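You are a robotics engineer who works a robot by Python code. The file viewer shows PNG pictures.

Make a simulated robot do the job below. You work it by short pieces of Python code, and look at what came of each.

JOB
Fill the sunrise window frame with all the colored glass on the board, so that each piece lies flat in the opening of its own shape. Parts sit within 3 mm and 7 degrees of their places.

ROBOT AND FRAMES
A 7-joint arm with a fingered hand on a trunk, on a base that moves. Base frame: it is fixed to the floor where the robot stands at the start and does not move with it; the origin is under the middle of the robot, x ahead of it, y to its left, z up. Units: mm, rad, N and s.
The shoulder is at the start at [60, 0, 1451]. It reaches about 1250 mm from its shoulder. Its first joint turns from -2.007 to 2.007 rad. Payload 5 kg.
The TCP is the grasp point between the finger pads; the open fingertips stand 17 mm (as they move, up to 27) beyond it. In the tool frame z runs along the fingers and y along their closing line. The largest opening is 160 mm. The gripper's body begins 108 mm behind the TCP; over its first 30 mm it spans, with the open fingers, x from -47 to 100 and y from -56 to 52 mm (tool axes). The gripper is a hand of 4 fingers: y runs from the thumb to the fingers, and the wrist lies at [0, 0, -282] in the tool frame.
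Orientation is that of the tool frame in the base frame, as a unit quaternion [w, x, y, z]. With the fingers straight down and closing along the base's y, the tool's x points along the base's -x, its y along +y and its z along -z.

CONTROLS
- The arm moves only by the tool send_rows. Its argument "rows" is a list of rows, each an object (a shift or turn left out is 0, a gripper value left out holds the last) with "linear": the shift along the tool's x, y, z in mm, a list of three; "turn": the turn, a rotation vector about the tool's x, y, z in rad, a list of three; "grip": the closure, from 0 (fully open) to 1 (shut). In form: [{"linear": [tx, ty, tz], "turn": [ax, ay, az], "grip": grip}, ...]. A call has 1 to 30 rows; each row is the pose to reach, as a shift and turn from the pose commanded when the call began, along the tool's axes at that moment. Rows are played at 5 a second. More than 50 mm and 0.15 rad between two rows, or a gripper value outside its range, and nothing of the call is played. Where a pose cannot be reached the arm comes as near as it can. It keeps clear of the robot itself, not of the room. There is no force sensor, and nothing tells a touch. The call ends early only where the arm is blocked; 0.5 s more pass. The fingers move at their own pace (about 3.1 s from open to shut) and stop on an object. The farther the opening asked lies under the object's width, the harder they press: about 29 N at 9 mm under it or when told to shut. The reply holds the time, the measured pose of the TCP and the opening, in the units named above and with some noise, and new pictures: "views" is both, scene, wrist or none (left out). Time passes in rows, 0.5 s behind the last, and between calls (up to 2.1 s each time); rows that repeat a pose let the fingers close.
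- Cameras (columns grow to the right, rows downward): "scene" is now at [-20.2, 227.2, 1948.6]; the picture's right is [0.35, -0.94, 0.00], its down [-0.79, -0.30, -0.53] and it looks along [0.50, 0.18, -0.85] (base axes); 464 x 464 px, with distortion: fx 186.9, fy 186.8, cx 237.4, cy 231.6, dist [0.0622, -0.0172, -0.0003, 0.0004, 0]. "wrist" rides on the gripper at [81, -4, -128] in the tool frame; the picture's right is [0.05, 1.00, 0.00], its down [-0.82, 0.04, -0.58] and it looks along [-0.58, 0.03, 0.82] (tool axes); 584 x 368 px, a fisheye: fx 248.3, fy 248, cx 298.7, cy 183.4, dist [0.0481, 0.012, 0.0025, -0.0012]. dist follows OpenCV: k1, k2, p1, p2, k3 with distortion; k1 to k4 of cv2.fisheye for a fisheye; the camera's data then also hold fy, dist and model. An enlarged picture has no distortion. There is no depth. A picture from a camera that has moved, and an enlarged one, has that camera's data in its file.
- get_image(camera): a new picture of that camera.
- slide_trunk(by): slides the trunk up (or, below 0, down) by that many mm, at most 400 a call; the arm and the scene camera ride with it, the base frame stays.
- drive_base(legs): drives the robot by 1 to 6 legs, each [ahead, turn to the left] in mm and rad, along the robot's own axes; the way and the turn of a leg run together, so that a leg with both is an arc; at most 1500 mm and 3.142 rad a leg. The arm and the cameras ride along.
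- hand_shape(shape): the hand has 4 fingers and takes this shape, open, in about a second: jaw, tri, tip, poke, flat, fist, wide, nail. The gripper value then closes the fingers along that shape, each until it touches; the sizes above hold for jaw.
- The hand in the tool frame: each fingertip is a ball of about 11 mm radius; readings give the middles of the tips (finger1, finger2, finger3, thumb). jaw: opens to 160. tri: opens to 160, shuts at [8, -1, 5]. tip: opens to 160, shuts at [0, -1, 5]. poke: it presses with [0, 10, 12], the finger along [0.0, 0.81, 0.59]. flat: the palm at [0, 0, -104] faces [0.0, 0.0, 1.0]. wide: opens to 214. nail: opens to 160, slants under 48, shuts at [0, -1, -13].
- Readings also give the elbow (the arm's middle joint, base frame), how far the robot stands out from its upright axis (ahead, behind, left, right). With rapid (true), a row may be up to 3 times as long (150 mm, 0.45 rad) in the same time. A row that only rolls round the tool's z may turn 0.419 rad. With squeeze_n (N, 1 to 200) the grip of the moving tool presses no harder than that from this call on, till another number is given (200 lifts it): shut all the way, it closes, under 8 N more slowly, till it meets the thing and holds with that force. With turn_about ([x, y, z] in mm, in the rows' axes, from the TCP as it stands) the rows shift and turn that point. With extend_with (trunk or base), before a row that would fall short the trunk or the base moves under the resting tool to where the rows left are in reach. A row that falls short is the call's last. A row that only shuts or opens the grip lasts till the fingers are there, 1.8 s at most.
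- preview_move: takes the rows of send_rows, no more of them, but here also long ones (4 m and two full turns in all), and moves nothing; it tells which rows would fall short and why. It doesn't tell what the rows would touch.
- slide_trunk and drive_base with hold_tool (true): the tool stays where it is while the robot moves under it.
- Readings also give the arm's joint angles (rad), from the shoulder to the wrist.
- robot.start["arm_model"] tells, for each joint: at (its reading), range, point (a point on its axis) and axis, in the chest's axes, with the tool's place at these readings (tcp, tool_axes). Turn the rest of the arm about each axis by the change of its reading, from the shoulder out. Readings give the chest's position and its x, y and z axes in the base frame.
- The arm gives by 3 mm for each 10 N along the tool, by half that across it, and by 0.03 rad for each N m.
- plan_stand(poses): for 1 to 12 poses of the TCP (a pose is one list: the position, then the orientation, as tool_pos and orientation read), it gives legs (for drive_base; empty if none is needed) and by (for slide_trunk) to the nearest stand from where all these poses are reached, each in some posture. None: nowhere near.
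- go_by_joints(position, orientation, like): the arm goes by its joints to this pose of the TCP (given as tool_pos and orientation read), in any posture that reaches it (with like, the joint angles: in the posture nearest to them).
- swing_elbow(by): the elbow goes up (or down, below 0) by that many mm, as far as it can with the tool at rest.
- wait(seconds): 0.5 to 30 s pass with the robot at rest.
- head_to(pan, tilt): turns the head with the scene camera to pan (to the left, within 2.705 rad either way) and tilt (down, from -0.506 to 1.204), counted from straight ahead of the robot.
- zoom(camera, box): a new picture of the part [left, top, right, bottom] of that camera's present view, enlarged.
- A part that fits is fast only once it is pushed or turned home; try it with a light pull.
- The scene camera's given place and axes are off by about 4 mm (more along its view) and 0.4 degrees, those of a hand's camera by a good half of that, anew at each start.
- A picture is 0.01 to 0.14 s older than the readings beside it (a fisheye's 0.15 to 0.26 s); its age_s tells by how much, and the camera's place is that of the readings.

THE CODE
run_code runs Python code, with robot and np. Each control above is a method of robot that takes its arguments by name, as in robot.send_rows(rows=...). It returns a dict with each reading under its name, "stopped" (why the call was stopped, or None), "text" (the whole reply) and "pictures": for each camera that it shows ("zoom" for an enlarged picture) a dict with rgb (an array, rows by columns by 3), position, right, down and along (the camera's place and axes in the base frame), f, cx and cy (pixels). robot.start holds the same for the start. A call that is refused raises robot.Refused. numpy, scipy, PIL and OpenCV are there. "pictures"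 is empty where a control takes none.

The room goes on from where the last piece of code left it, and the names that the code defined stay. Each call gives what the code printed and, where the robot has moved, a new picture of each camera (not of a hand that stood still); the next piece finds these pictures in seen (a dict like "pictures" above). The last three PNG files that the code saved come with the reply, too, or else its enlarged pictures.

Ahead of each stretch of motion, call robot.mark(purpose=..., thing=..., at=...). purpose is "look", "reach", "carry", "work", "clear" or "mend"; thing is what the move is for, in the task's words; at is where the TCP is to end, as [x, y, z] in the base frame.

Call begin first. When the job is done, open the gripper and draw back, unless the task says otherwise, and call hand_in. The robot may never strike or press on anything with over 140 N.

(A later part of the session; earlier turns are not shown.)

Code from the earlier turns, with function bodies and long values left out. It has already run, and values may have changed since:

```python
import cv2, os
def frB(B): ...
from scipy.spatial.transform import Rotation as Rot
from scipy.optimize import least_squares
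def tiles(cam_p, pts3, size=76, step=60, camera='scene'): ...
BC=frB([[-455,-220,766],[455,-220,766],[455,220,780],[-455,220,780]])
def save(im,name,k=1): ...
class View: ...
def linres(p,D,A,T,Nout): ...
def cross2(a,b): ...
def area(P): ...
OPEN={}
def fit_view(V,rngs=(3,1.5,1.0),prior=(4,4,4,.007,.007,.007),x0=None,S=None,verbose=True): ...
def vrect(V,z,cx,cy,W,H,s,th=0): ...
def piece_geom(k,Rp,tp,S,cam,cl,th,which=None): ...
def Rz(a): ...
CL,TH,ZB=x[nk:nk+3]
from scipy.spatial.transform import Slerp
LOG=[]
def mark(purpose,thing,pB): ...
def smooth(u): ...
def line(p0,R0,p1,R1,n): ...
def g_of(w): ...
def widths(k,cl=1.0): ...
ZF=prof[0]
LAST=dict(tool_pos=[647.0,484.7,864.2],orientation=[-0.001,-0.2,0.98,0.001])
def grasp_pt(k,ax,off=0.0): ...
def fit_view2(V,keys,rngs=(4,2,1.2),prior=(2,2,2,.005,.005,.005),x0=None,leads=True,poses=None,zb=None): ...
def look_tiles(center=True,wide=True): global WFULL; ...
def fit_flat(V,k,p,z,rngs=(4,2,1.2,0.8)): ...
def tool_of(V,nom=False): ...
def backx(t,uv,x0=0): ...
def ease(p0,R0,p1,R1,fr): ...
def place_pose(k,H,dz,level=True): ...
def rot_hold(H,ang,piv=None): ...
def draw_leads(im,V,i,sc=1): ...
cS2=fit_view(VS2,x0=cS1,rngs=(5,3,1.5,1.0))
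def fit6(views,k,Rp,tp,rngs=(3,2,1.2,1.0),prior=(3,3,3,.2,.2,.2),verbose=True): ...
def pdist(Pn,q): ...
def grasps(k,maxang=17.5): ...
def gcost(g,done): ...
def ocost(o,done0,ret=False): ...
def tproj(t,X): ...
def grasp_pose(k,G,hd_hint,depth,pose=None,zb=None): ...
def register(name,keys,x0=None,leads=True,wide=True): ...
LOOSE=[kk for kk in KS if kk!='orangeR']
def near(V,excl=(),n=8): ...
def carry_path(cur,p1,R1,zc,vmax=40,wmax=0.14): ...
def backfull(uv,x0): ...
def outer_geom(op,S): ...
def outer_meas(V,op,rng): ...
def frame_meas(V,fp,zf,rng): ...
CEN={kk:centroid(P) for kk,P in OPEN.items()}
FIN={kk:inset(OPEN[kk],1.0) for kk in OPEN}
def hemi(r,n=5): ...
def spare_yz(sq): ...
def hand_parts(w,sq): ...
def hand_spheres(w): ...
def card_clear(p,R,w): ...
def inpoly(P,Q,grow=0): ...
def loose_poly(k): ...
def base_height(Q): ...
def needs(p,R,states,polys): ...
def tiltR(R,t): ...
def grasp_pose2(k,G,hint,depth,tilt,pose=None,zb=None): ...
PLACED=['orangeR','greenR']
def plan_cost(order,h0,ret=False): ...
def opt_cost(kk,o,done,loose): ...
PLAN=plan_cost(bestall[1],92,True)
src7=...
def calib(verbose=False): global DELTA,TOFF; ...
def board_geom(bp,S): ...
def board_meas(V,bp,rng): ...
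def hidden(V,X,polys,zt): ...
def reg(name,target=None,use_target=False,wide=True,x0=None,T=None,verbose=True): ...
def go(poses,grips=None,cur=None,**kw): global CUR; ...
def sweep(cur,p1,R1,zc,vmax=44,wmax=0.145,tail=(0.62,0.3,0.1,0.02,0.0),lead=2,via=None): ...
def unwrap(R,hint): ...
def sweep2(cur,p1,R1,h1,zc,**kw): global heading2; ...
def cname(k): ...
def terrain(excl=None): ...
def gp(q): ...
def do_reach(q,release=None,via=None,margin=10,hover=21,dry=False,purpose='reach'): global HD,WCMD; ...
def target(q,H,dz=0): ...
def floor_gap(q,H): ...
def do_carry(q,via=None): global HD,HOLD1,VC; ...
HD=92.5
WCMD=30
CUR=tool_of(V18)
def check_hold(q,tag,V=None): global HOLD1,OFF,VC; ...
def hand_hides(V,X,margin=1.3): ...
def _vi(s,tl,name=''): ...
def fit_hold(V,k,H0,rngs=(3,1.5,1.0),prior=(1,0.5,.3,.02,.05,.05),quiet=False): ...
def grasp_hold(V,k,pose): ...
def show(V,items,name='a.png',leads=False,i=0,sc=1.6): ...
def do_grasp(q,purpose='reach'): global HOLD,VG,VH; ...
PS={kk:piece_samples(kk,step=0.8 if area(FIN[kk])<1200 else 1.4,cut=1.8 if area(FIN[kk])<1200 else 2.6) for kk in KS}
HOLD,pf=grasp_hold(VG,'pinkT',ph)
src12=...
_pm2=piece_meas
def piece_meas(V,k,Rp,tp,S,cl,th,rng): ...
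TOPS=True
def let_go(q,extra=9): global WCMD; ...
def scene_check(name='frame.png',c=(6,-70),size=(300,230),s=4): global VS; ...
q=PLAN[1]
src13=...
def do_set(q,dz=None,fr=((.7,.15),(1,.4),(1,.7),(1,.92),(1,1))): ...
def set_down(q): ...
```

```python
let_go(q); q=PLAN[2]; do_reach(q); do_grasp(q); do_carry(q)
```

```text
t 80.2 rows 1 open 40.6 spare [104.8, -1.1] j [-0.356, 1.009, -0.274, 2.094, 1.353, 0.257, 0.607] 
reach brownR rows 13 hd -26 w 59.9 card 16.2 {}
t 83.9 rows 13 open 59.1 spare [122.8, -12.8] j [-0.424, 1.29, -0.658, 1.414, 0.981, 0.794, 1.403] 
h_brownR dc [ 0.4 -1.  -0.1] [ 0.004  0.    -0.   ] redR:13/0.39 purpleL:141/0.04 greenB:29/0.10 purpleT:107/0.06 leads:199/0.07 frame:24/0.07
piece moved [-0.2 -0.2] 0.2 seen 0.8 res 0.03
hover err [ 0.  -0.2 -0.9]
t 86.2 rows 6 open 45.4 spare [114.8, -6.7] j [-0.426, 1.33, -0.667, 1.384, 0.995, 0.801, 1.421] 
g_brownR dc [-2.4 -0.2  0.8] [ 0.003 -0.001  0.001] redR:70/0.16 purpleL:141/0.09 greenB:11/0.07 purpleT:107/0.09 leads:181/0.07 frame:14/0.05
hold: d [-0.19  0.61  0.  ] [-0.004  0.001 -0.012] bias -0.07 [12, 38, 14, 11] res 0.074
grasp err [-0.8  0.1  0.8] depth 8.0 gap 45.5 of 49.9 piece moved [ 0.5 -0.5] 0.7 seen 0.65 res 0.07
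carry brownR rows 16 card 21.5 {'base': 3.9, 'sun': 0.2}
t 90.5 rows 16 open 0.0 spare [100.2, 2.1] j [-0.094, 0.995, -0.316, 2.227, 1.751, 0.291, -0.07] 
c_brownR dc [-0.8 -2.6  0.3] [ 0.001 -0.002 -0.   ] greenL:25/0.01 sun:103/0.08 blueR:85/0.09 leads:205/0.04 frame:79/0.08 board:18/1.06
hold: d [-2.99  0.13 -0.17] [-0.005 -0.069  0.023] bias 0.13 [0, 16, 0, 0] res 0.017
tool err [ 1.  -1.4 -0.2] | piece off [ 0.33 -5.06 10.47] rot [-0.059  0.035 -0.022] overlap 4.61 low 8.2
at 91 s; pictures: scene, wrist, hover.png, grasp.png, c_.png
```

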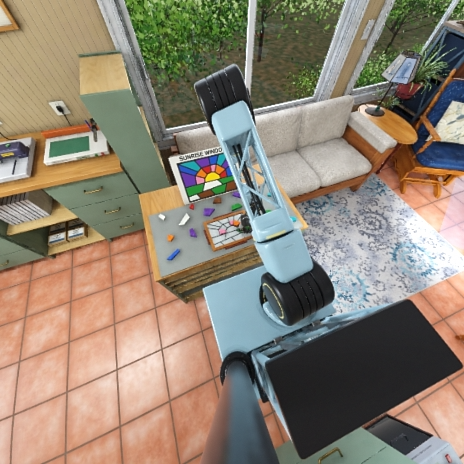

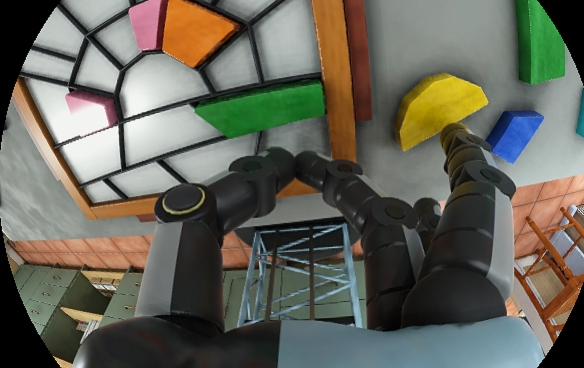

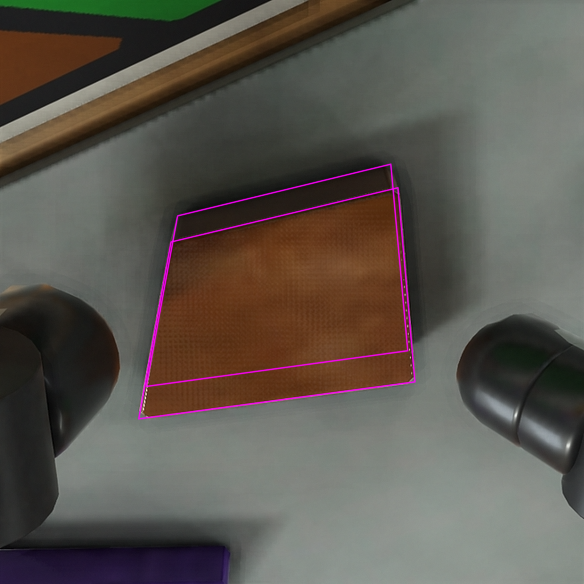

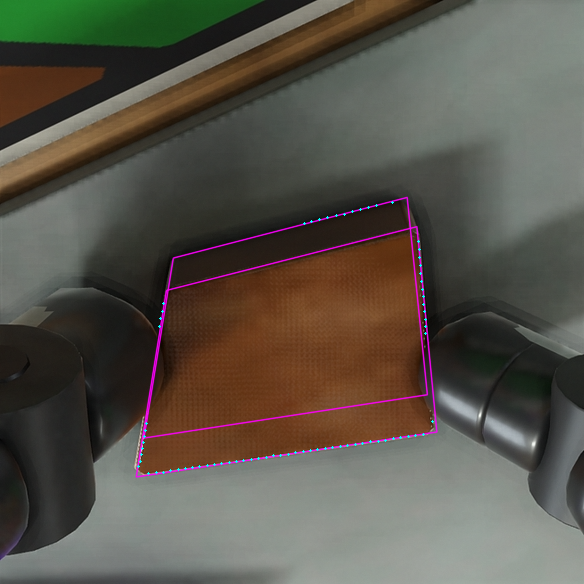

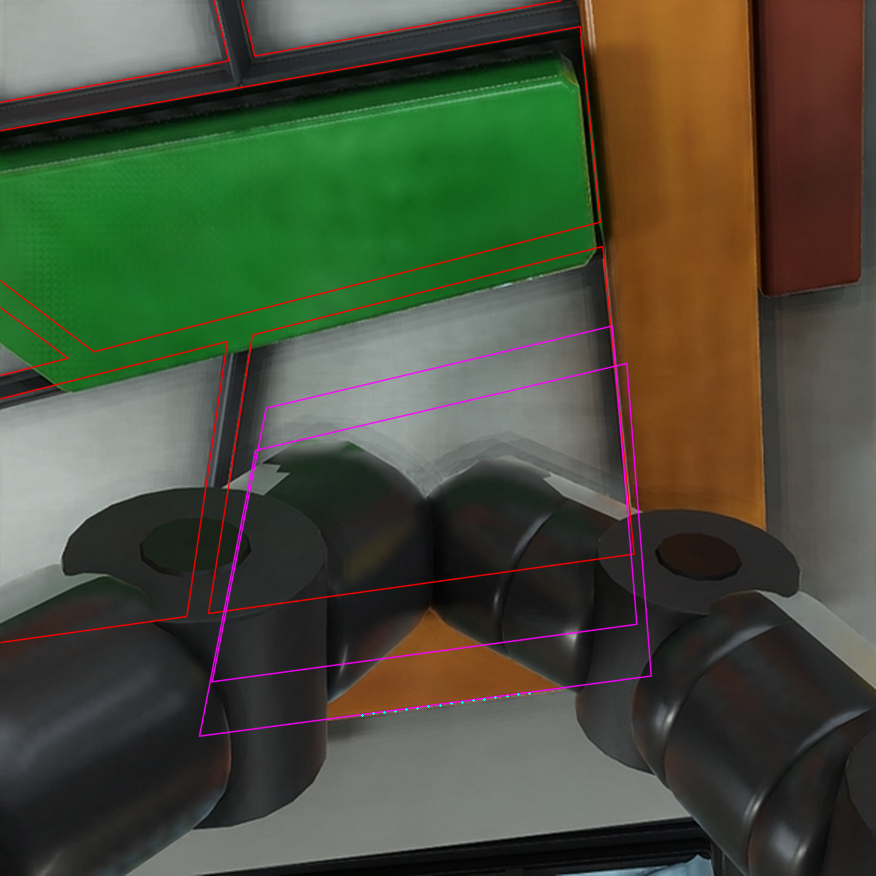

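```python
LOOSE.append('brownR')
SF=robot.get_image(camera='scene')['pictures']['scene']; TS=tiles(SF,BC,step=40); VS=View(TS,'S'); cS2=fit_view(VS,x0=cS2,rngs=(4,2,1.2))
im=vrect(VS,ZB+TH,0,0,920,460,1.8).copy()
for kk in LOOSE:
    Q=loose_poly(kk); cv2.polylines(im,[np.int32(np.c_[Q[:,0]*1.8+827.5,413.5-Q[:,1]*1.8]*16)],True,(255,0,255),1,cv2.LINE_AA,4)
save(im,'top.png')
for l in LOG[-14:]: print(l[1]['t'],l[1]['opening'],l[1]['fingertips'])
```

```text
S 887 0.136 [0.7089, 3.4597, 6.8948, -0.002, -0.0029, -0.0013]
57.1 36.5 [[30.8, 123.8, -14.2], [-0.3, 29.3, 5.2], [-30.2, 123.2, -13.0], [0.3, -31.2, 4.7]]
60.7 22.1 [[30.1, 106.7, -0.8], [0.4, 23.2, 7.3], [-29.7, 106.4, -1.9], [0.1, -24.1, 3.9]]
64.5 22.1 [[30.1, 106.7, -0.8], [0.4, 23.2, 7.3], [-29.7, 106.4, -1.9], [0.1, -24.1, 3.9]]
66.0 22.1 [[30.1, 106.7, -0.8], [0.4, 23.2, 7.3], [-29.7, 106.4, -1.9], [0.1, -22.8, 4.0]]
67.5 32.2 [[29.6, 122.3, -13.7], [-0.6, 27.2, 6.9], [-30.5, 123.0, -12.7], [-0.2, -30.0, 4.4]]
70.3 46.0 [[30.1, 125.4, -14.7], [-0.1, 34.3, 6.4], [-30.5, 123.0, -12.7], [-0.3, -37.0, 4.2]]
73.6 34.1 [[30.0, 104.8, -1.1], [0.0, 26.9, 6.5], [-29.7, 108.9, -2.8], [-0.4, -29.6, 4.1]]
76.9 33.7 [[30.0, 104.8, -1.1], [0.0, 26.9, 6.5], [-29.9, 107.7, -2.1], [-0.4, -29.6, 4.1]]
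77.9 33.7 [[30.0, 104.8, -1.1], [0.0, 26.9, 6.5], [-29.9, 107.7, -2.1], [-0.4, -29.6, 4.1]]
79.0 33.7 [[30.0, 104.8, -1.1], [0.0, 26.9, 6.5], [-29.9, 107.7, -2.1], [-0.4, -29.6, 4.1]]
80.2 40.6 [[30.0, 104.8, -1.1], [-0.3, 31.1, 6.4], [-29.9, 107.7, -2.1], [0.0, -33.8, 5.3]]
83.9 59.1 [[30.0, 122.8, -12.8], [0.2, 40.1, 5.9], [-29.9, 122.6, -13.3], [-0.4, -43.4, 4.8]]
86.2 45.4 [[30.0, 114.8, -6.7], [-0.9, 32.7, 5.7], [-29.7, 115.0, -6.1], [-0.3, -35.7, 3.7]]
90.5 0.0 [[30.2, 100.2, 2.1], [0.4, 7.7, 5.4], [-30.3, 100.3, 2.1], [-0.6, -11.6, 4.2]]
at 91 s; pictures: top.png
```

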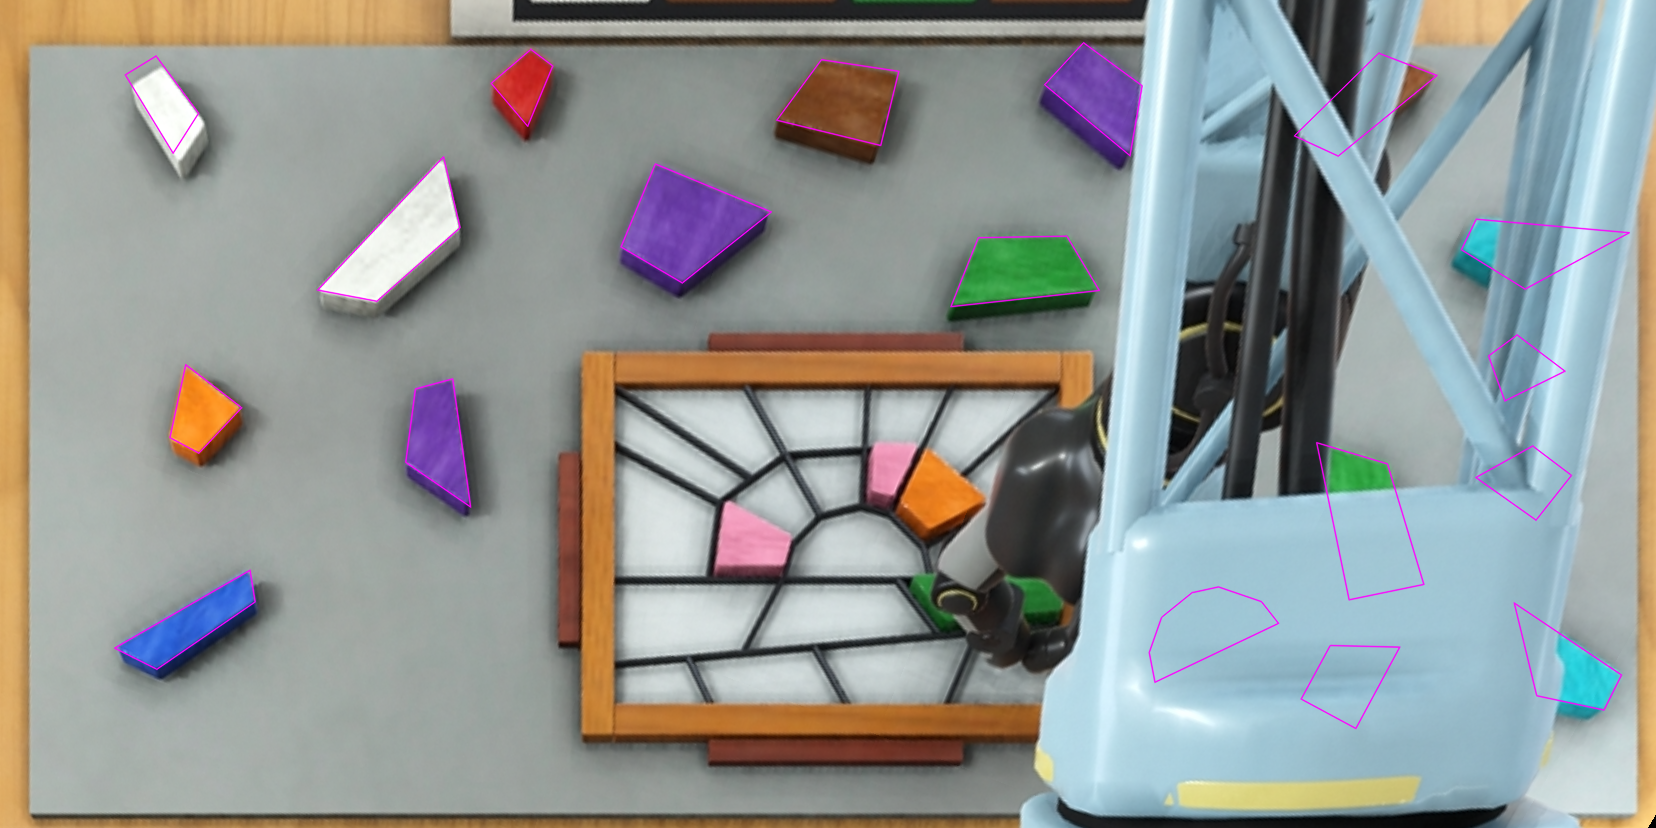

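```python
DEPTH=10.0
for qq in PLAN: qq['sq']=6 if area(FIN[qq['k']])>2000 else 5 if area(FIN[qq['k']])>1200 else 4
q['depth']=10.6; WCMD=0; CUR=tool_of(VC)
do_reach(q,purpose='mend'); do_grasp(q); print(LAST['fingertips'])
```

```text
reach brownR rows 15 hd -25 w 59.9 card 16.2 {'base': 0.7}
t 94.6 rows 15 open 59.2 spare [124.7, -14.9] j [-0.422, 1.302, -0.667, 1.4, 0.991, 0.81, 1.396] 
h_brownR dc [-2.2  1.2  0.2] [ 0.002 -0.002  0.001] redR:13/0.42 purpleL:141/0.04 greenB:41/0.06 purpleT:107/0.06 leads:195/0.07 frame:23/0.09
piece moved [-0.8 -0.8] -1.3 seen 0.82 res 0.03
hover err [-0.  3. -1.]
t 97.4 rows 6 open 46.8 spare [108.6, -1.9] j [-0.419, 1.325, -0.653, 1.395, 1.004, 0.787, 1.407] 
g_brownR dc [-2.4  0.2 -0.3] [0.005 0.    0.002] redR:70/0.15 purpleL:141/0.10 greenB:11/0.07 purpleT:107/0.09 leads:191/0.08 frame:14/0.05
hold: d [-0.33 -0.2   0.  ] [-0.002  0.001 -0.001] bias -0.22 [13, 38, 18, 2] res 0.043
grasp err [-0.5 -0.7  0.4] depth 10.2 gap 46.8 of 49.9 piece moved [-0.3 -0.2] 0.1 seen 0.61 res 0.04
[[30.1, 108.6, -1.9], [0.3, 33.6, 5.8], [-30.4, 107.8, -2.1], [0.1, -36.1, 4.2]]
at 97 s; pictures: scene, wrist, hover.png, grasp.png
```

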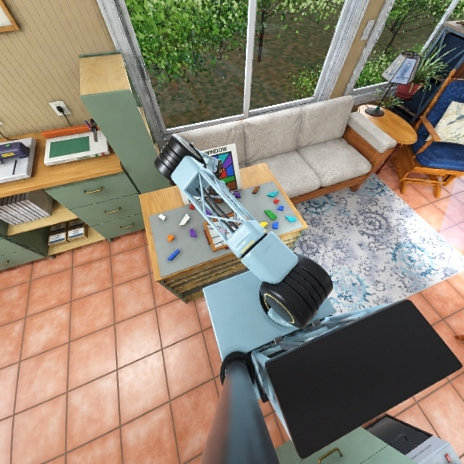

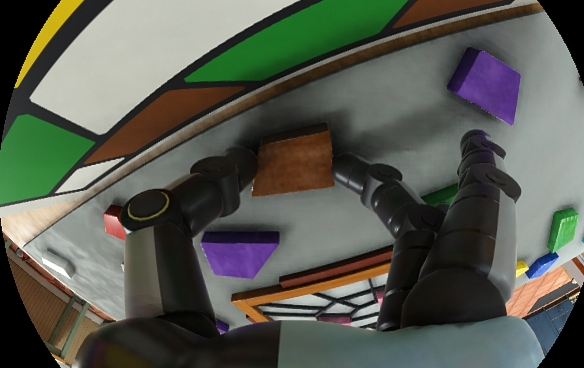

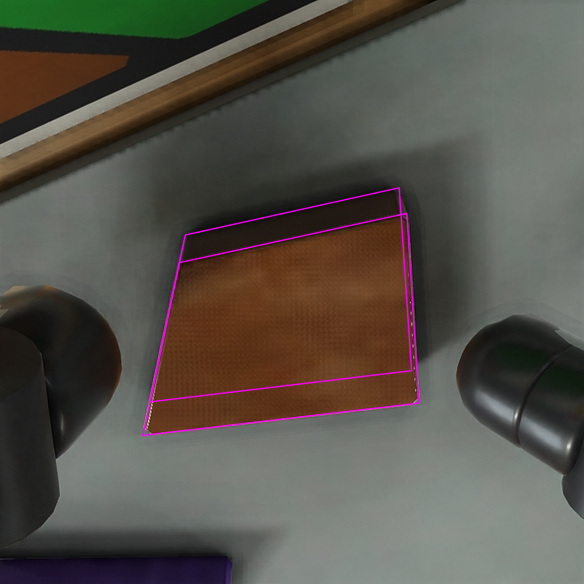

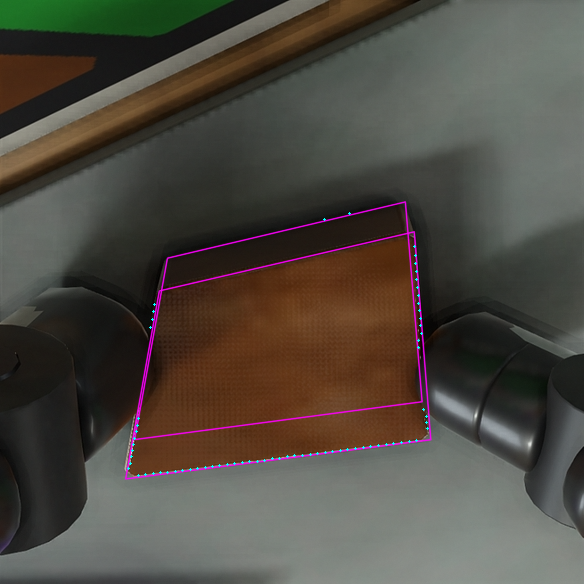

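```python
src14=r'''
def gap_now():
    t=LAST['fingertips']; return t[1][1]-t[3][1]-22.9
def do_carry(q,via=None,test=False):
    global HD,HOLD1,VC
    k=q['k']; d,nd=floor_gap(q,HOLD); pP,RP=target(q,HOLD,max(10.5,d+4.0)); cur=tool_of(VG)
    path=sweep2(cur,pP,RP,q['hp'],832,via=via,tail=(0.72,0.42,0.18,0.05,0.01,0.0)); path=[(cur[0]+[0,0,0.8],cur[1])]+path
    cc=min(card_clear(p,R,q['gap']) for p,R in path); print('carry',k,'rows',len(path),'card',round(cc,1),{a:round(b,1) for a,b in nd.items() if b>0}); assert cc>4
    mark('carry',cname(k),target(q,HOLD,d)[0])
    if test:
        go(path[:3],cur=cur); assert gap_now()>q['gap']-2.5,'slipped at the lift'; path=path[3:]; cur=CUR
    LOOSE.remove(k)
    for i in range(0,len(path),30): go(path[i:i+30],cur=cur if i==0 else None)
    HD=unwrap(RP,q['hp']); assert gap_now()>q['gap']-4,'lost on the way'; check_hold(q,'c_')
'''
exec(src14)
do_carry(q,test=True)
```

```text
carry brownR rows 17 card 20.3 {'base': 6.0, 'sun': 5.0}
t 98.4 rows 3 open 46.8 spare [95.7, 5.0] j [-0.424, 1.304, -0.66, 1.408, 0.993, 0.796, 1.41] 
t 102.2 rows 14 open 46.8 spare [93.7, 4.9] j [-0.093, 0.998, -0.307, 2.225, 1.74, 0.281, -0.07] 
c_brownR dc [-1.1 -0.2  0.2] [ 0.001 -0.001  0.001] greenL:20/0.03 sun:90/0.09 blueR:84/0.09 leads:202/0.05 frame:82/0.09 board:18/1.05
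hold: d [ 0.35 -0.15 -0.05] [-0.012 -0.093  0.008] bias 0.34 [5, 29, 16, 27] res 0.044
tool err [-1.6 -2.5  1.8] | piece off [-1.72 -3.25 12.41] rot [-0.097  0.021 -0.012] overlap 2.49 low 9.6
at 102 s; pictures: scene, wrist, c_.png
```

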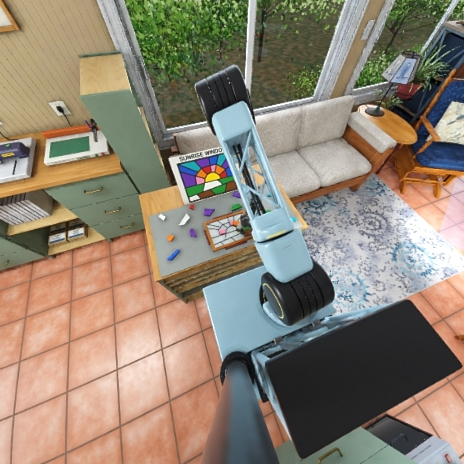

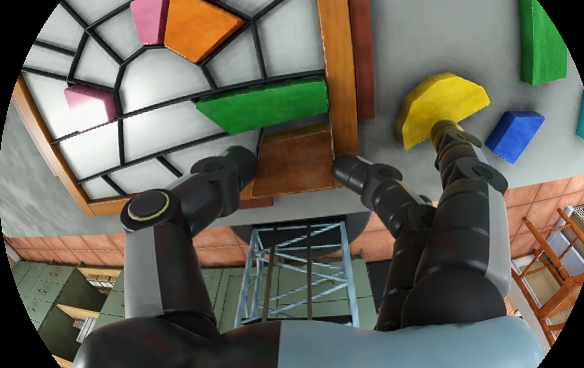

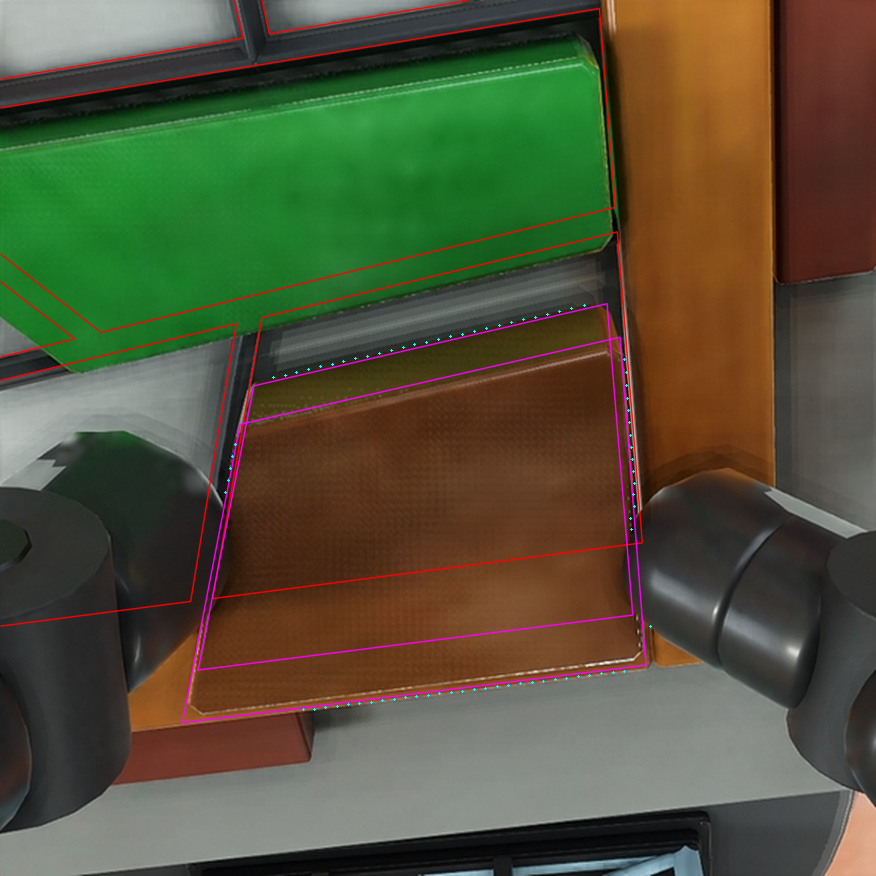

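```python
src15=r'''
def check_hold(q,tag,V=None,rngs=(1.0,0.7)):
    global HOLD1,VC,OFF
    k=q['k']; VC=V=V or reg(tag+k); pt,Rt=tool_of(V)
    ref=HOLD if tag=='c_' else HOLD1
    H=fit_hold(V,k,ref,rngs=rngs,prior=(0.7,0.5,.2,.015,.03,.03) if tag=='c_' else (0.4,0.4,.2,.01,.01,.02))
    if H is None: show(V,[(k,Rt@ref[0],pt+Rt@ref[1])],tag+'.png',leads=True); raise AssertionError('piece not seen in the hand')
    HOLD1=H; Rp=Rt@HOLD1[0]; tp=pt+Rt@HOLD1[1]; OFF=(tp-np.r_[CEN[k],ZF],Rot.from_matrix(Rp).as_rotvec())
    P=FIN[k]-CEN[k]; Xc=np.c_[P,0*P[:,0]]@Rp.T+tp
    E=np.roll(OPEN[k],-1,0)-OPEN[k]; E/=np.linalg.norm(E,axis=1,keepdims=True)
    over=float((-cross2(E[None],Xc[:,None,:2]-OPEN[k][None])).max()); V.over=over; V.low=Xc[:,2].min()-ZF
    print('tool err',np.round(pt-CUR[0],1),'| piece off',np.round(OFF[0],2),'rot',np.round(OFF[1],3),'overlap',round(over,2),'low',round(V.low,1),'seen',round(V.hold_q[0],2))
    show(V,[(k,Rp,tp)],tag+'.png',leads=True,sc=1.5)
'''
exec(src15)
check_hold(q,'c_',VC); print(floor_gap(q,HOLD1))
```

```text
hold: d [ 0.03 -0.25 -0.04] [-0.007 -0.054  0.007] bias 0.46 [4, 29, 16, 27] res 0.04
tool err [-1.6 -2.5  1.8] | piece off [-1.85 -3.12 12.37] rot [-0.057  0.018 -0.011] overlap 2.37 low 10.6 seen 0.66
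(6.0973407963711, {'base': 6.0973407963711, 'sun': 5.032493683940402})
at 102 s; pictures: c_.png
```

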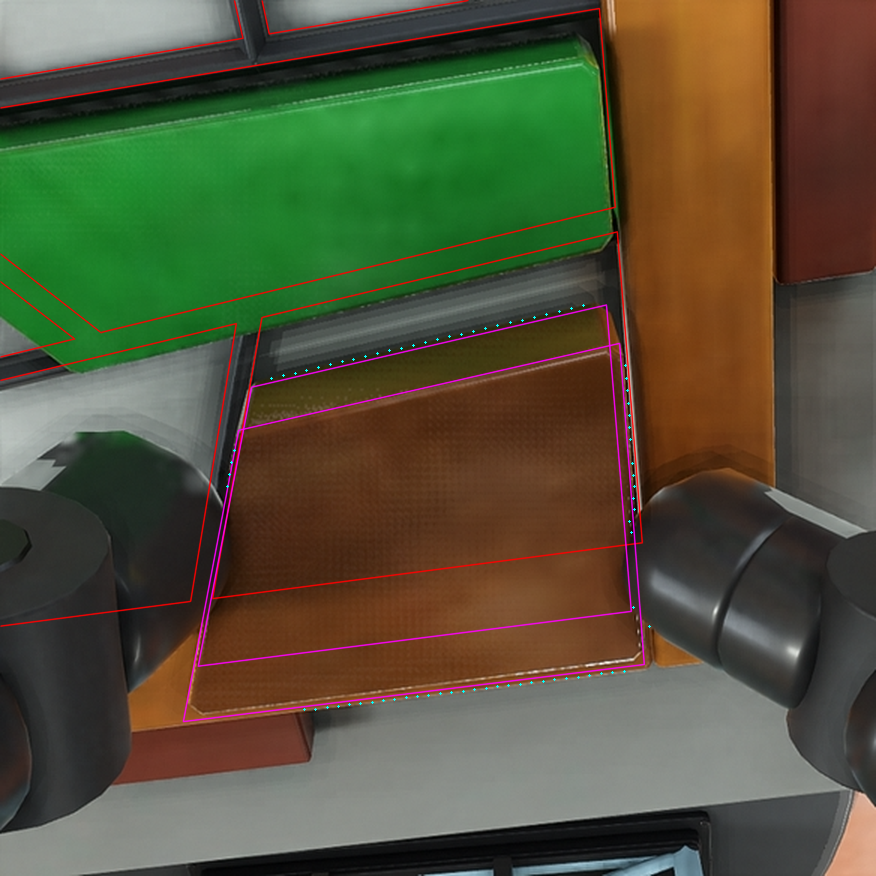

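```python
def keep_hold(q,V):
    global HOLD1,OFF
    k=q['k']; HOLD1=HOLD; pt,Rt=tool_of(V); Rp=Rt@HOLD[0]; tp=pt+Rt@HOLD[1]; OFF=(tp-np.r_[CEN[k],ZF],Rot.from_matrix(Rp).as_rotvec())
    P=FIN[k]-CEN[k]; Xc=np.c_[P,0*P[:,0]]@Rp.T+tp; E=np.roll(OPEN[k],-1,0)-OPEN[k]; E/=np.linalg.norm(E,axis=1,keepdims=True)
    V.over=float((-cross2(E[None],Xc[:,None,:2]-OPEN[k][None])).max()); V.low=Xc[:,2].min()-ZF
    print('with the grasp hold: off',np.round(OFF[0],2),np.round(OFF[1],3),'overlap',round(V.over,2),'low',round(V.low,1))
keep_hold(q,VC); do_set(q,5.3); keep_hold(q,VC)
```

```text
with the grasp hold: off [-1.57 -2.61 12.31] [-0.003  0.014 -0.003] overlap 1.69 low 11.9
set brownR dz 5.3
t 103.4 rows 5 open 47.6 spare [93.7, 4.9] j [-0.108, 1.018, -0.321, 2.218, 1.794, 0.295, -0.113] 
s_brownR dc [-0.9  0.6  0.9] [0.001 0.001 0.001] greenL:18/0.02 sun:97/0.09 blueR:82/0.09 leads:215/0.05 frame:85/0.09 board:20/1.02
hold: d [ 0.07 -0.33 -0.  ] [-0.    -0.     0.008] bias 0.08 [10, 0, 0, 0] res 0.205
tool err [-0.1  0.7  1.2] | piece off [-0.33  0.84  6.51] rot [ 0.005  0.009 -0.011] overlap 0.04 low 6.2 seen 0.09
with the grasp hold: off [-0.02  0.71  6.5 ] [ 0.005  0.009 -0.003] overlap -0.25 low 6.2
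at 103 s; pictures: scene, wrist, s_.png
```

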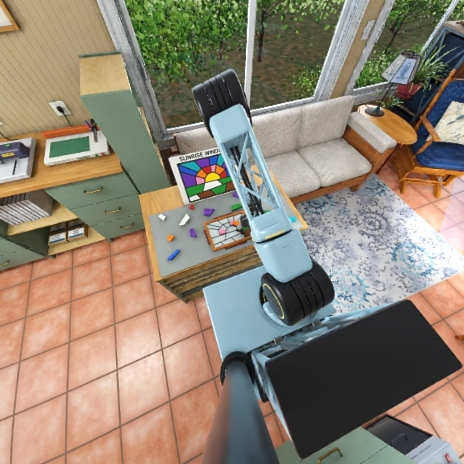

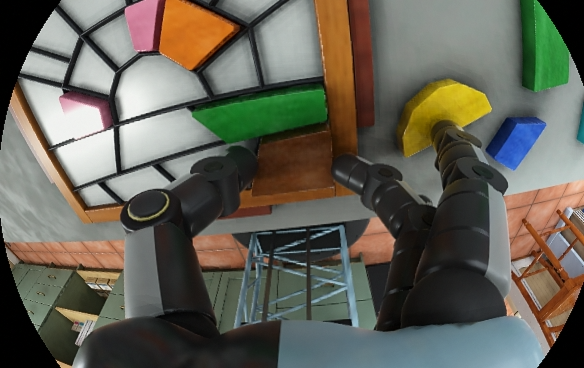

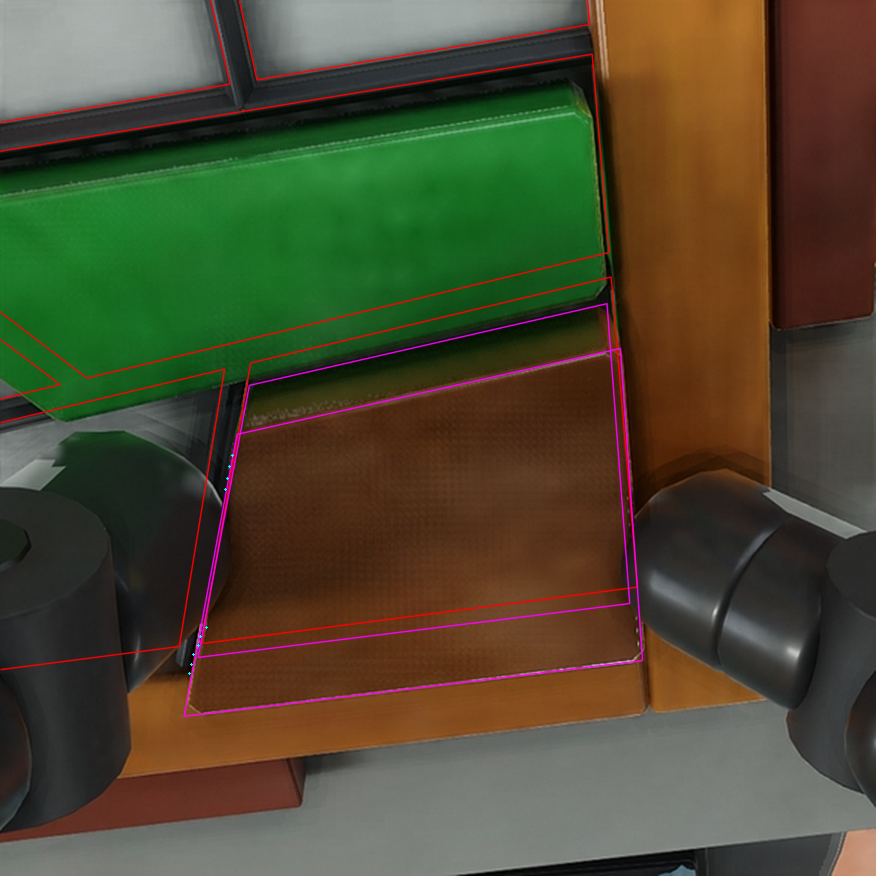

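```python
src16=r'''
SEAT={}
def verify(V,keys=None,maxd=260):
    out=[]
    for kk in (keys or PLACED):
        if np.linalg.norm(CEN[kk]-V.p[:2])>maxd and V.tips is not None: continue
        if (np.r_[CEN[kk],ZF]-V.p)@V.R[2]<40: continue
        x=np.zeros(3); pr=np.array([1.5,1.5,.04]); ok=True
        for rng in (2.2,1.2):
            idx,D=piece_meas(V,kk,Rz(x[2]),np.r_[CEN[kk]+x[:2],ZF],PS[kk],CL,TH,rng)
            if len(idx)<12: ok=False; break
            s=least_squares(lambda x:np.r_[linres(V.p,D@V.R,*piece_geom(kk,Rz(x[2]),np.r_[CEN[kk]+x[:2],ZF],PS[kk][idx],V.p,CL,TH)[:3])/0.3,np.tile(x/pr/3,9)],x,loss='soft_l1',x_scale=pr); x=s.x
        if ok:
            e=float(np.median(np.abs(s.fun[:len(idx)])))*0.3; SEAT[kk]=(x,e,len(idx)); out.append('%s(%.1f,%.1f,%.1f|%.2f,%d)'%(kk,x[0],x[1],np.degrees(x[2]),e,len(idx)))
    print('seated:',' '.join(out))
def frame_view(V,name='frame.png',s=3.2):
    im=vrect(V,ZF+TH,6,-70,290,220,s).copy()
    for kk in PLACED:
        P=FIN[kk]; cv2.polylines(im,[np.int32(np.c_[(P[:,0]-6)*s+(im.shape[1]-1)/2,(im.shape[0]-1)/2-(P[:,1]+70)*s]*16)],True,(255,0,255),1,cv2.LINE_AA,4)
    save(im,name)
'''
exec(src16)
let_go(q); q=PLAN[3]; print(q); do_reach(q); do_grasp(q); do_carry(q); verify(VC); frame_view(VC)
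```

```text
t 104.9 rows 1 open 54.8 spare [93.7, 4.9] j [-0.108, 1.018, -0.321, 2.218, 1.794, 0.295, -0.113] 
{'k': 'brownL', 'gi': 0, 'hk': -48.094155450568394, 'hp': -87.43581869021739, 'sq': 5, 'drop': 4.2, 'c': np.float64(0.08), 'cc': 36}
reach brownL rows 16 hd -48 w 37.8 card 29.4 {'base': -0.1}
t 108.4 rows 16 open 36.3 spare [124.6, -15.2] j [-0.049, 1.395, -0.749, 1.208, 1.0, 0.929, 1.513] 
h_brownL dc [0.5 0.  1.3] [-0.002 -0.001  0.001] tealL:131/0.03 greenB:132/0.05 redT:73/0.08 purpleT:34/0.12 board:29/0.52
piece moved [-0.  0.] 0.2 seen 1.0 res 0.05
hover err [2.1 1.7 1.3]
t 111.4 rows 6 open 24.1 spare [109.2, -1.6] j [-0.038, 1.414, -0.723, 1.206, 1.019, 0.894, 1.496] 
g_brownL dc [-0.1  2.9  0.1] [ 0.    -0.001  0.002] tealL:101/0.02 greenB:132/0.06 blueT:16/0.02 purpleT:22/0.04 board:15/0.11
hold: d [-0.22 -0.91  0.  ] [ 0.     0.002 -0.   ] bias 0.05 [15, 38, 20, 29] res 0.025
grasp err [-1.4  0.8 -0.7] depth 10.7 gap 23.8 of 27.8 piece moved [-0.8  0.5] 0.0 seen 0.82 res 0.03
carry brownL rows 20 card 38.8 {'base': 6.5}
t 116.3 rows 20 open 22.3 spare [104.3, 1.6] j [-0.597, 1.063, -0.51, 2.257, 1.801, 0.476, 1.585] 
c_brownL dc [-0.8 -0.5  0.8] [0.001 0.001 0.002] purpleL:77/0.12 leads:190/0.03 frame:103/0.04 board:36/0.25
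hold: d [0.17 0.27 0.  ] [ 0.001 -0.005 -0.001] bias 0.02 [0, 7, 20, 31] res 0.017
tool err [-1.8  0.3  0.4] | piece off [-1.59 -0.14 10.85] rot [-0.002  0.007  0.001] overlap 0.51 low 10.6 seen 0.47
seated: orangeR(-0.2,0.6,-0.2|0.09,78) greenR(-0.0,-0.3,-0.1|0.07,27) pinkT(-0.2,0.8,-0.6|0.05,54) pinkL(0.0,0.4,0.7|0.05,58)
at 116 s; pictures: scene, wrist, grasp.png, c_.png, frame.png
```

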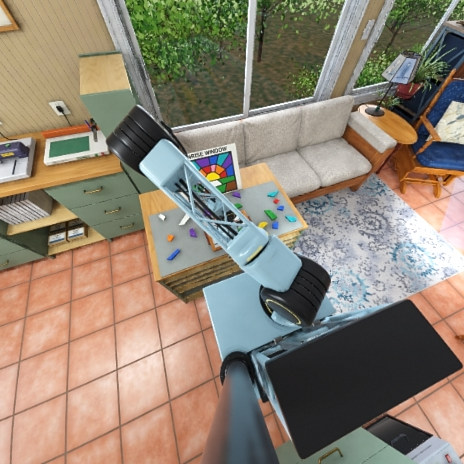

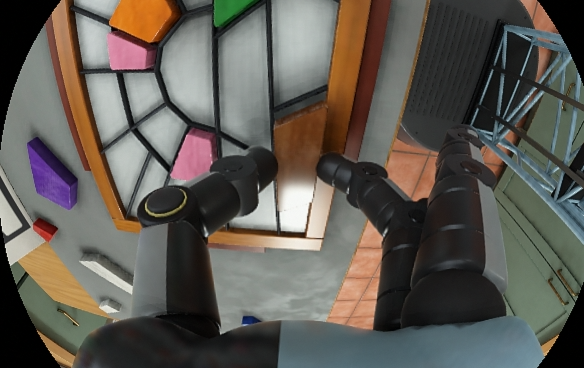

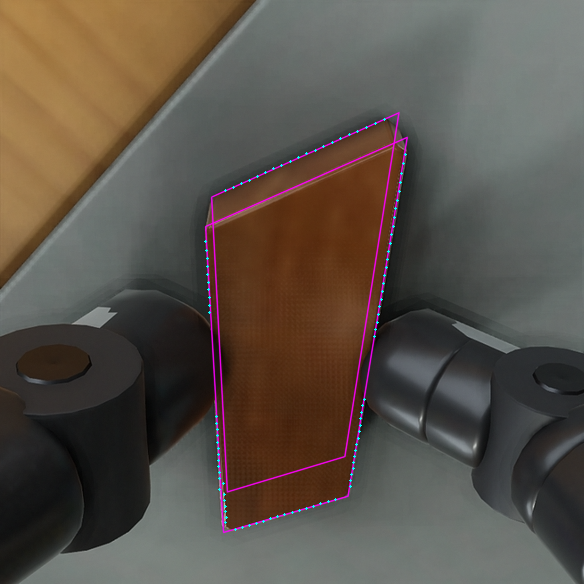

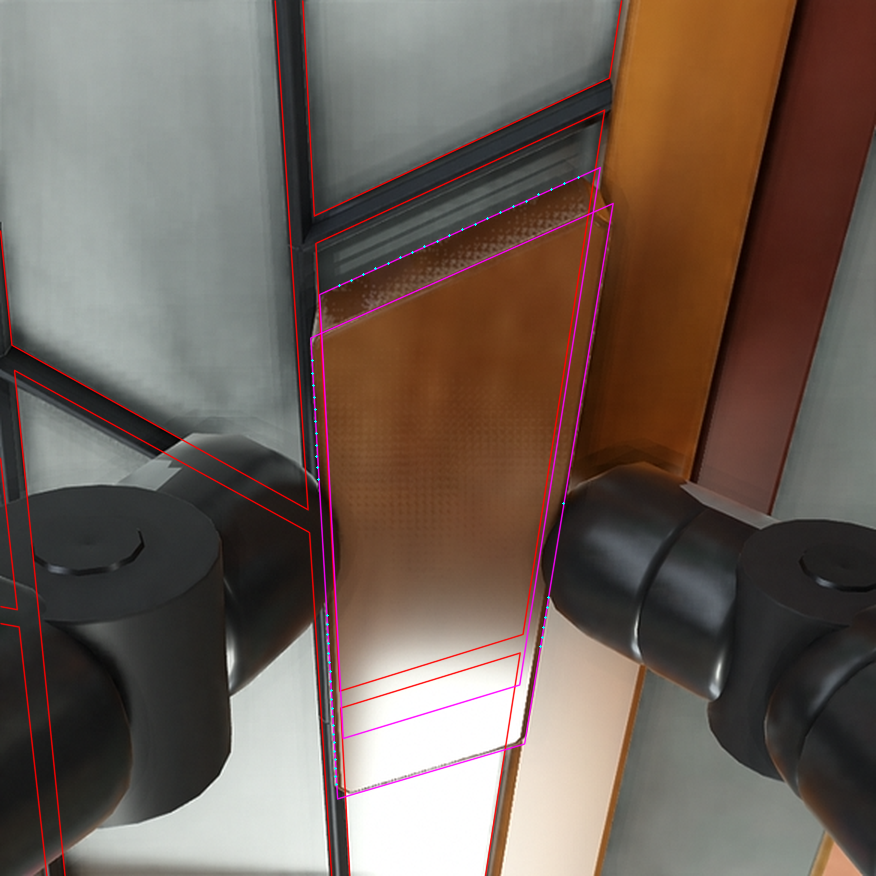

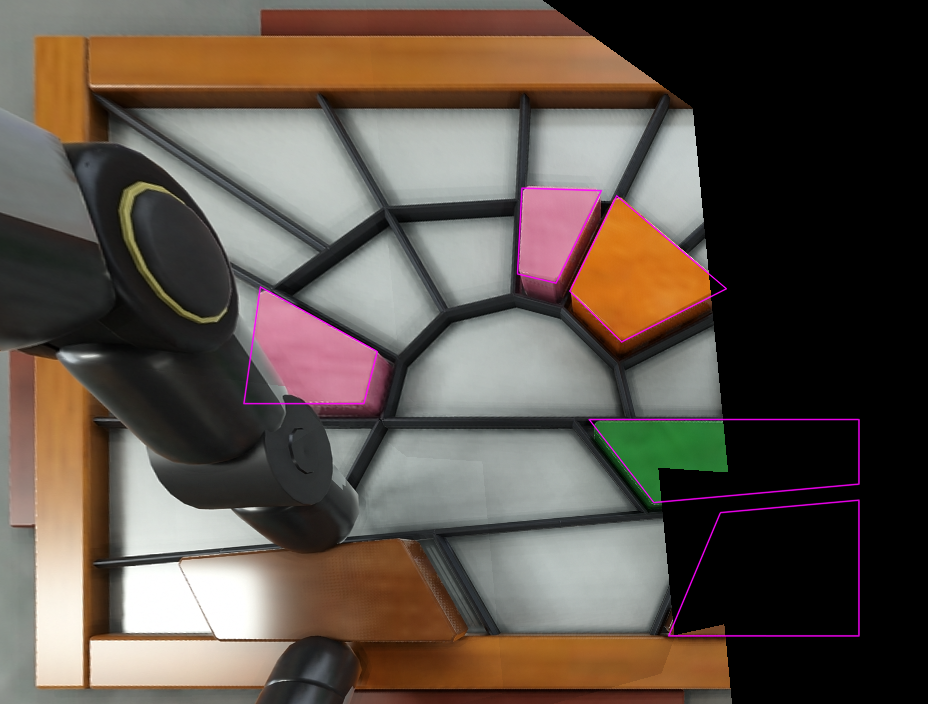

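```python
do_set(q,4.8); print(LAST['fingertips'], q['got'], HOLD[1])
```

```text
set brownL dz 4.8
t 117.4 rows 5 open 22.7 spare [104.3, 1.6] j [-0.604, 1.075, -0.515, 2.26, 1.84, 0.482, 1.553] 
s_brownL dc [-0.1 -2.2 -0.6] [ 0.004  0.001 -0.001] purpleL:75/0.13 leads:215/0.03 frame:96/0.05 board:36/0.31
hold: d [-0.15 -0.53  0.01] [-0.005  0.009  0.001] bias 0.06 [3, 13, 20, 31] res 0.025
tool err [ 0.6 -1.8  2.4] | piece off [ 0.64 -1.26  7.22] rot [ 0.003 -0.006 -0.001] overlap 0.32 low 7.0 seen 0.54
[[29.7, 104.3, 1.6], [0.2, 22.0, 6.0], [-29.5, 99.8, 0.4], [-0.4, -23.6, 5.4]] 10.706742239780283 [-0.78038109 -1.13453086 19.41025449]
at 117 s; pictures: scene, wrist, s_.png
```

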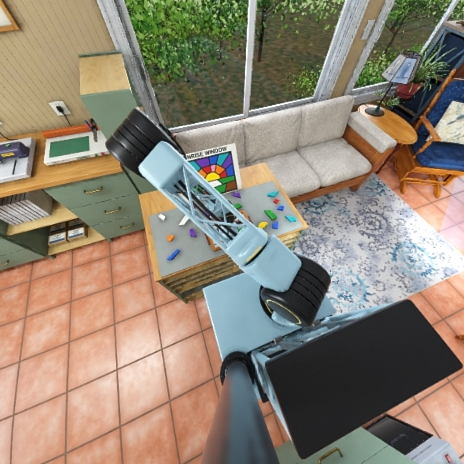

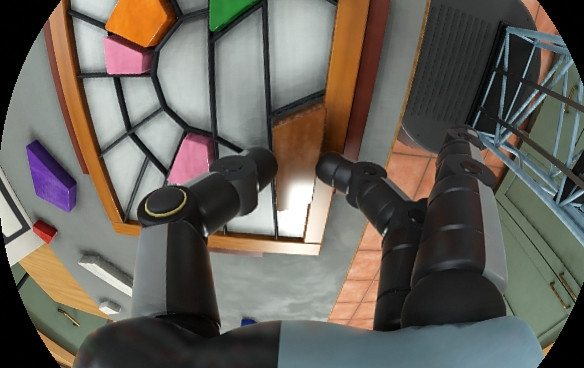

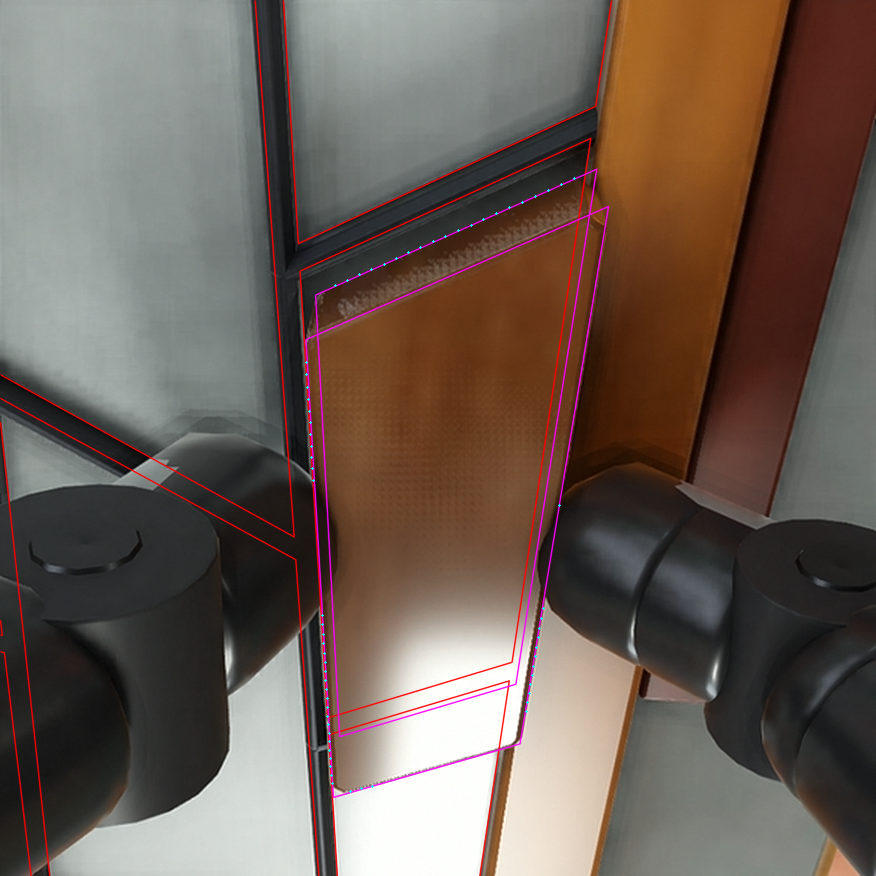

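```python
p,R=CUR; go([(p+[-0.2,0.3,2.2],R),(p+[-0.3,0.6,2.7],R),(p+[-0.3,0.6,2.7],R)]); check_hold(q,'s_')
```

```text
t 118.1 rows 3 open 22.2 spare [104.3, 1.6] j [-0.602, 1.073, -0.513, 2.26, 1.838, 0.48, 1.553] 
s_brownL dc [-0.2 -2.1 -0.9] [ 0.003  0.001 -0.001] purpleL:75/0.13 leads:196/0.03 frame:99/0.05 board:36/0.29
hold: d [ 0.13 -0.08  0.03] [-0.003  0.007  0.   ] bias 0.05 [5, 10, 20, 31] res 0.022
tool err [ 0.3 -2.2 -0.2] | piece off [ 0.31 -1.09  7.25] rot [-0.    -0.014 -0.001] overlap 0.15 low 6.7 seen 0.53
at 118 s; pictures: scene, wrist, s_.png
```

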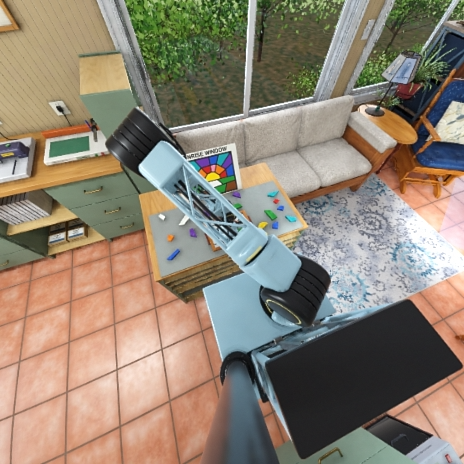

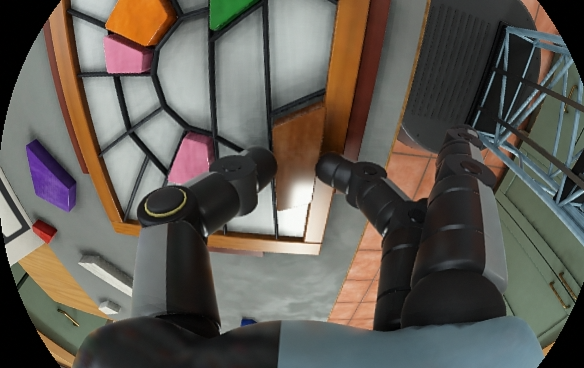

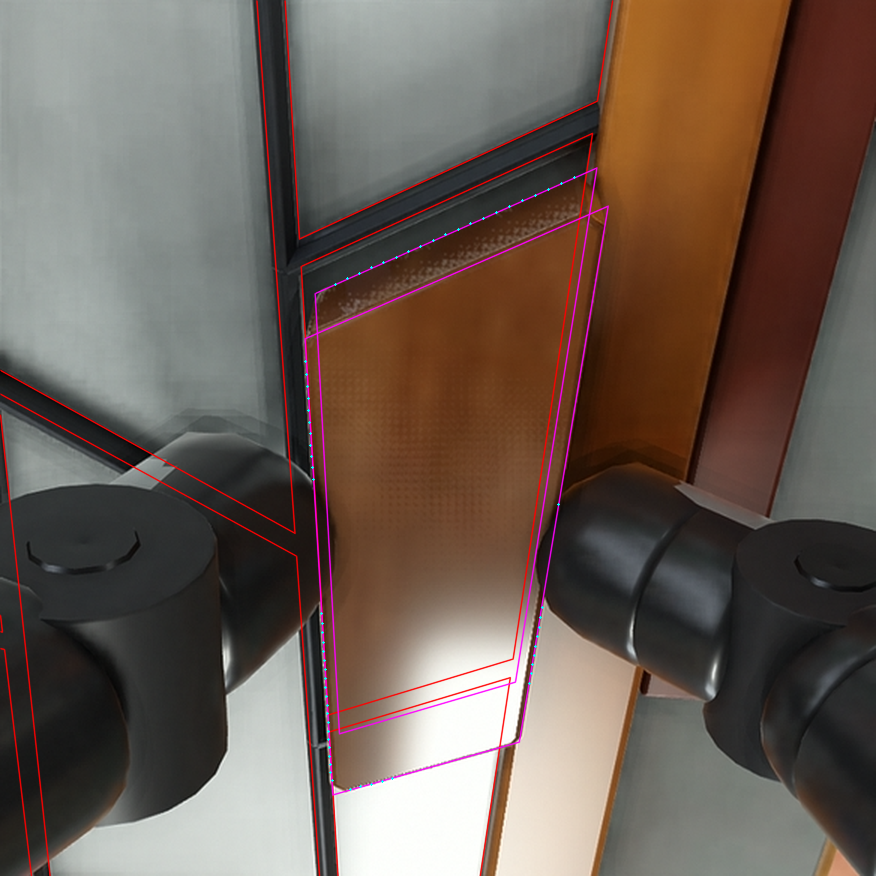

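```python
p,R=CUR; go([(p+[0,0.7,0.4],R),(p+[0,1.2,0.4],R)]); check_hold(q,'s_')
```

```text
t 118.8 rows 2 open 22.0 spare [104.3, 1.6] j [-0.602, 1.07, -0.513, 2.258, 1.833, 0.476, 1.559] 
s_brownL dc [-0.7 -0.5 -1.2] [0.002 0.001 0.001] purpleL:77/0.13 leads:186/0.03 frame:97/0.05 board:35/0.28
hold: d [0.01 0.26 0.  ] [-0.001 -0.    -0.   ] bias 0.06 [2, 15, 20, 31] res 0.016
tool err [ 0.3 -2.4 -0.2] | piece off [ 0.28 -0.33  7.65] rot [-0.001 -0.014 -0.001] overlap -0.64 low 7.1 seen 0.55
at 119 s; pictures: scene, wrist, s_.png
```

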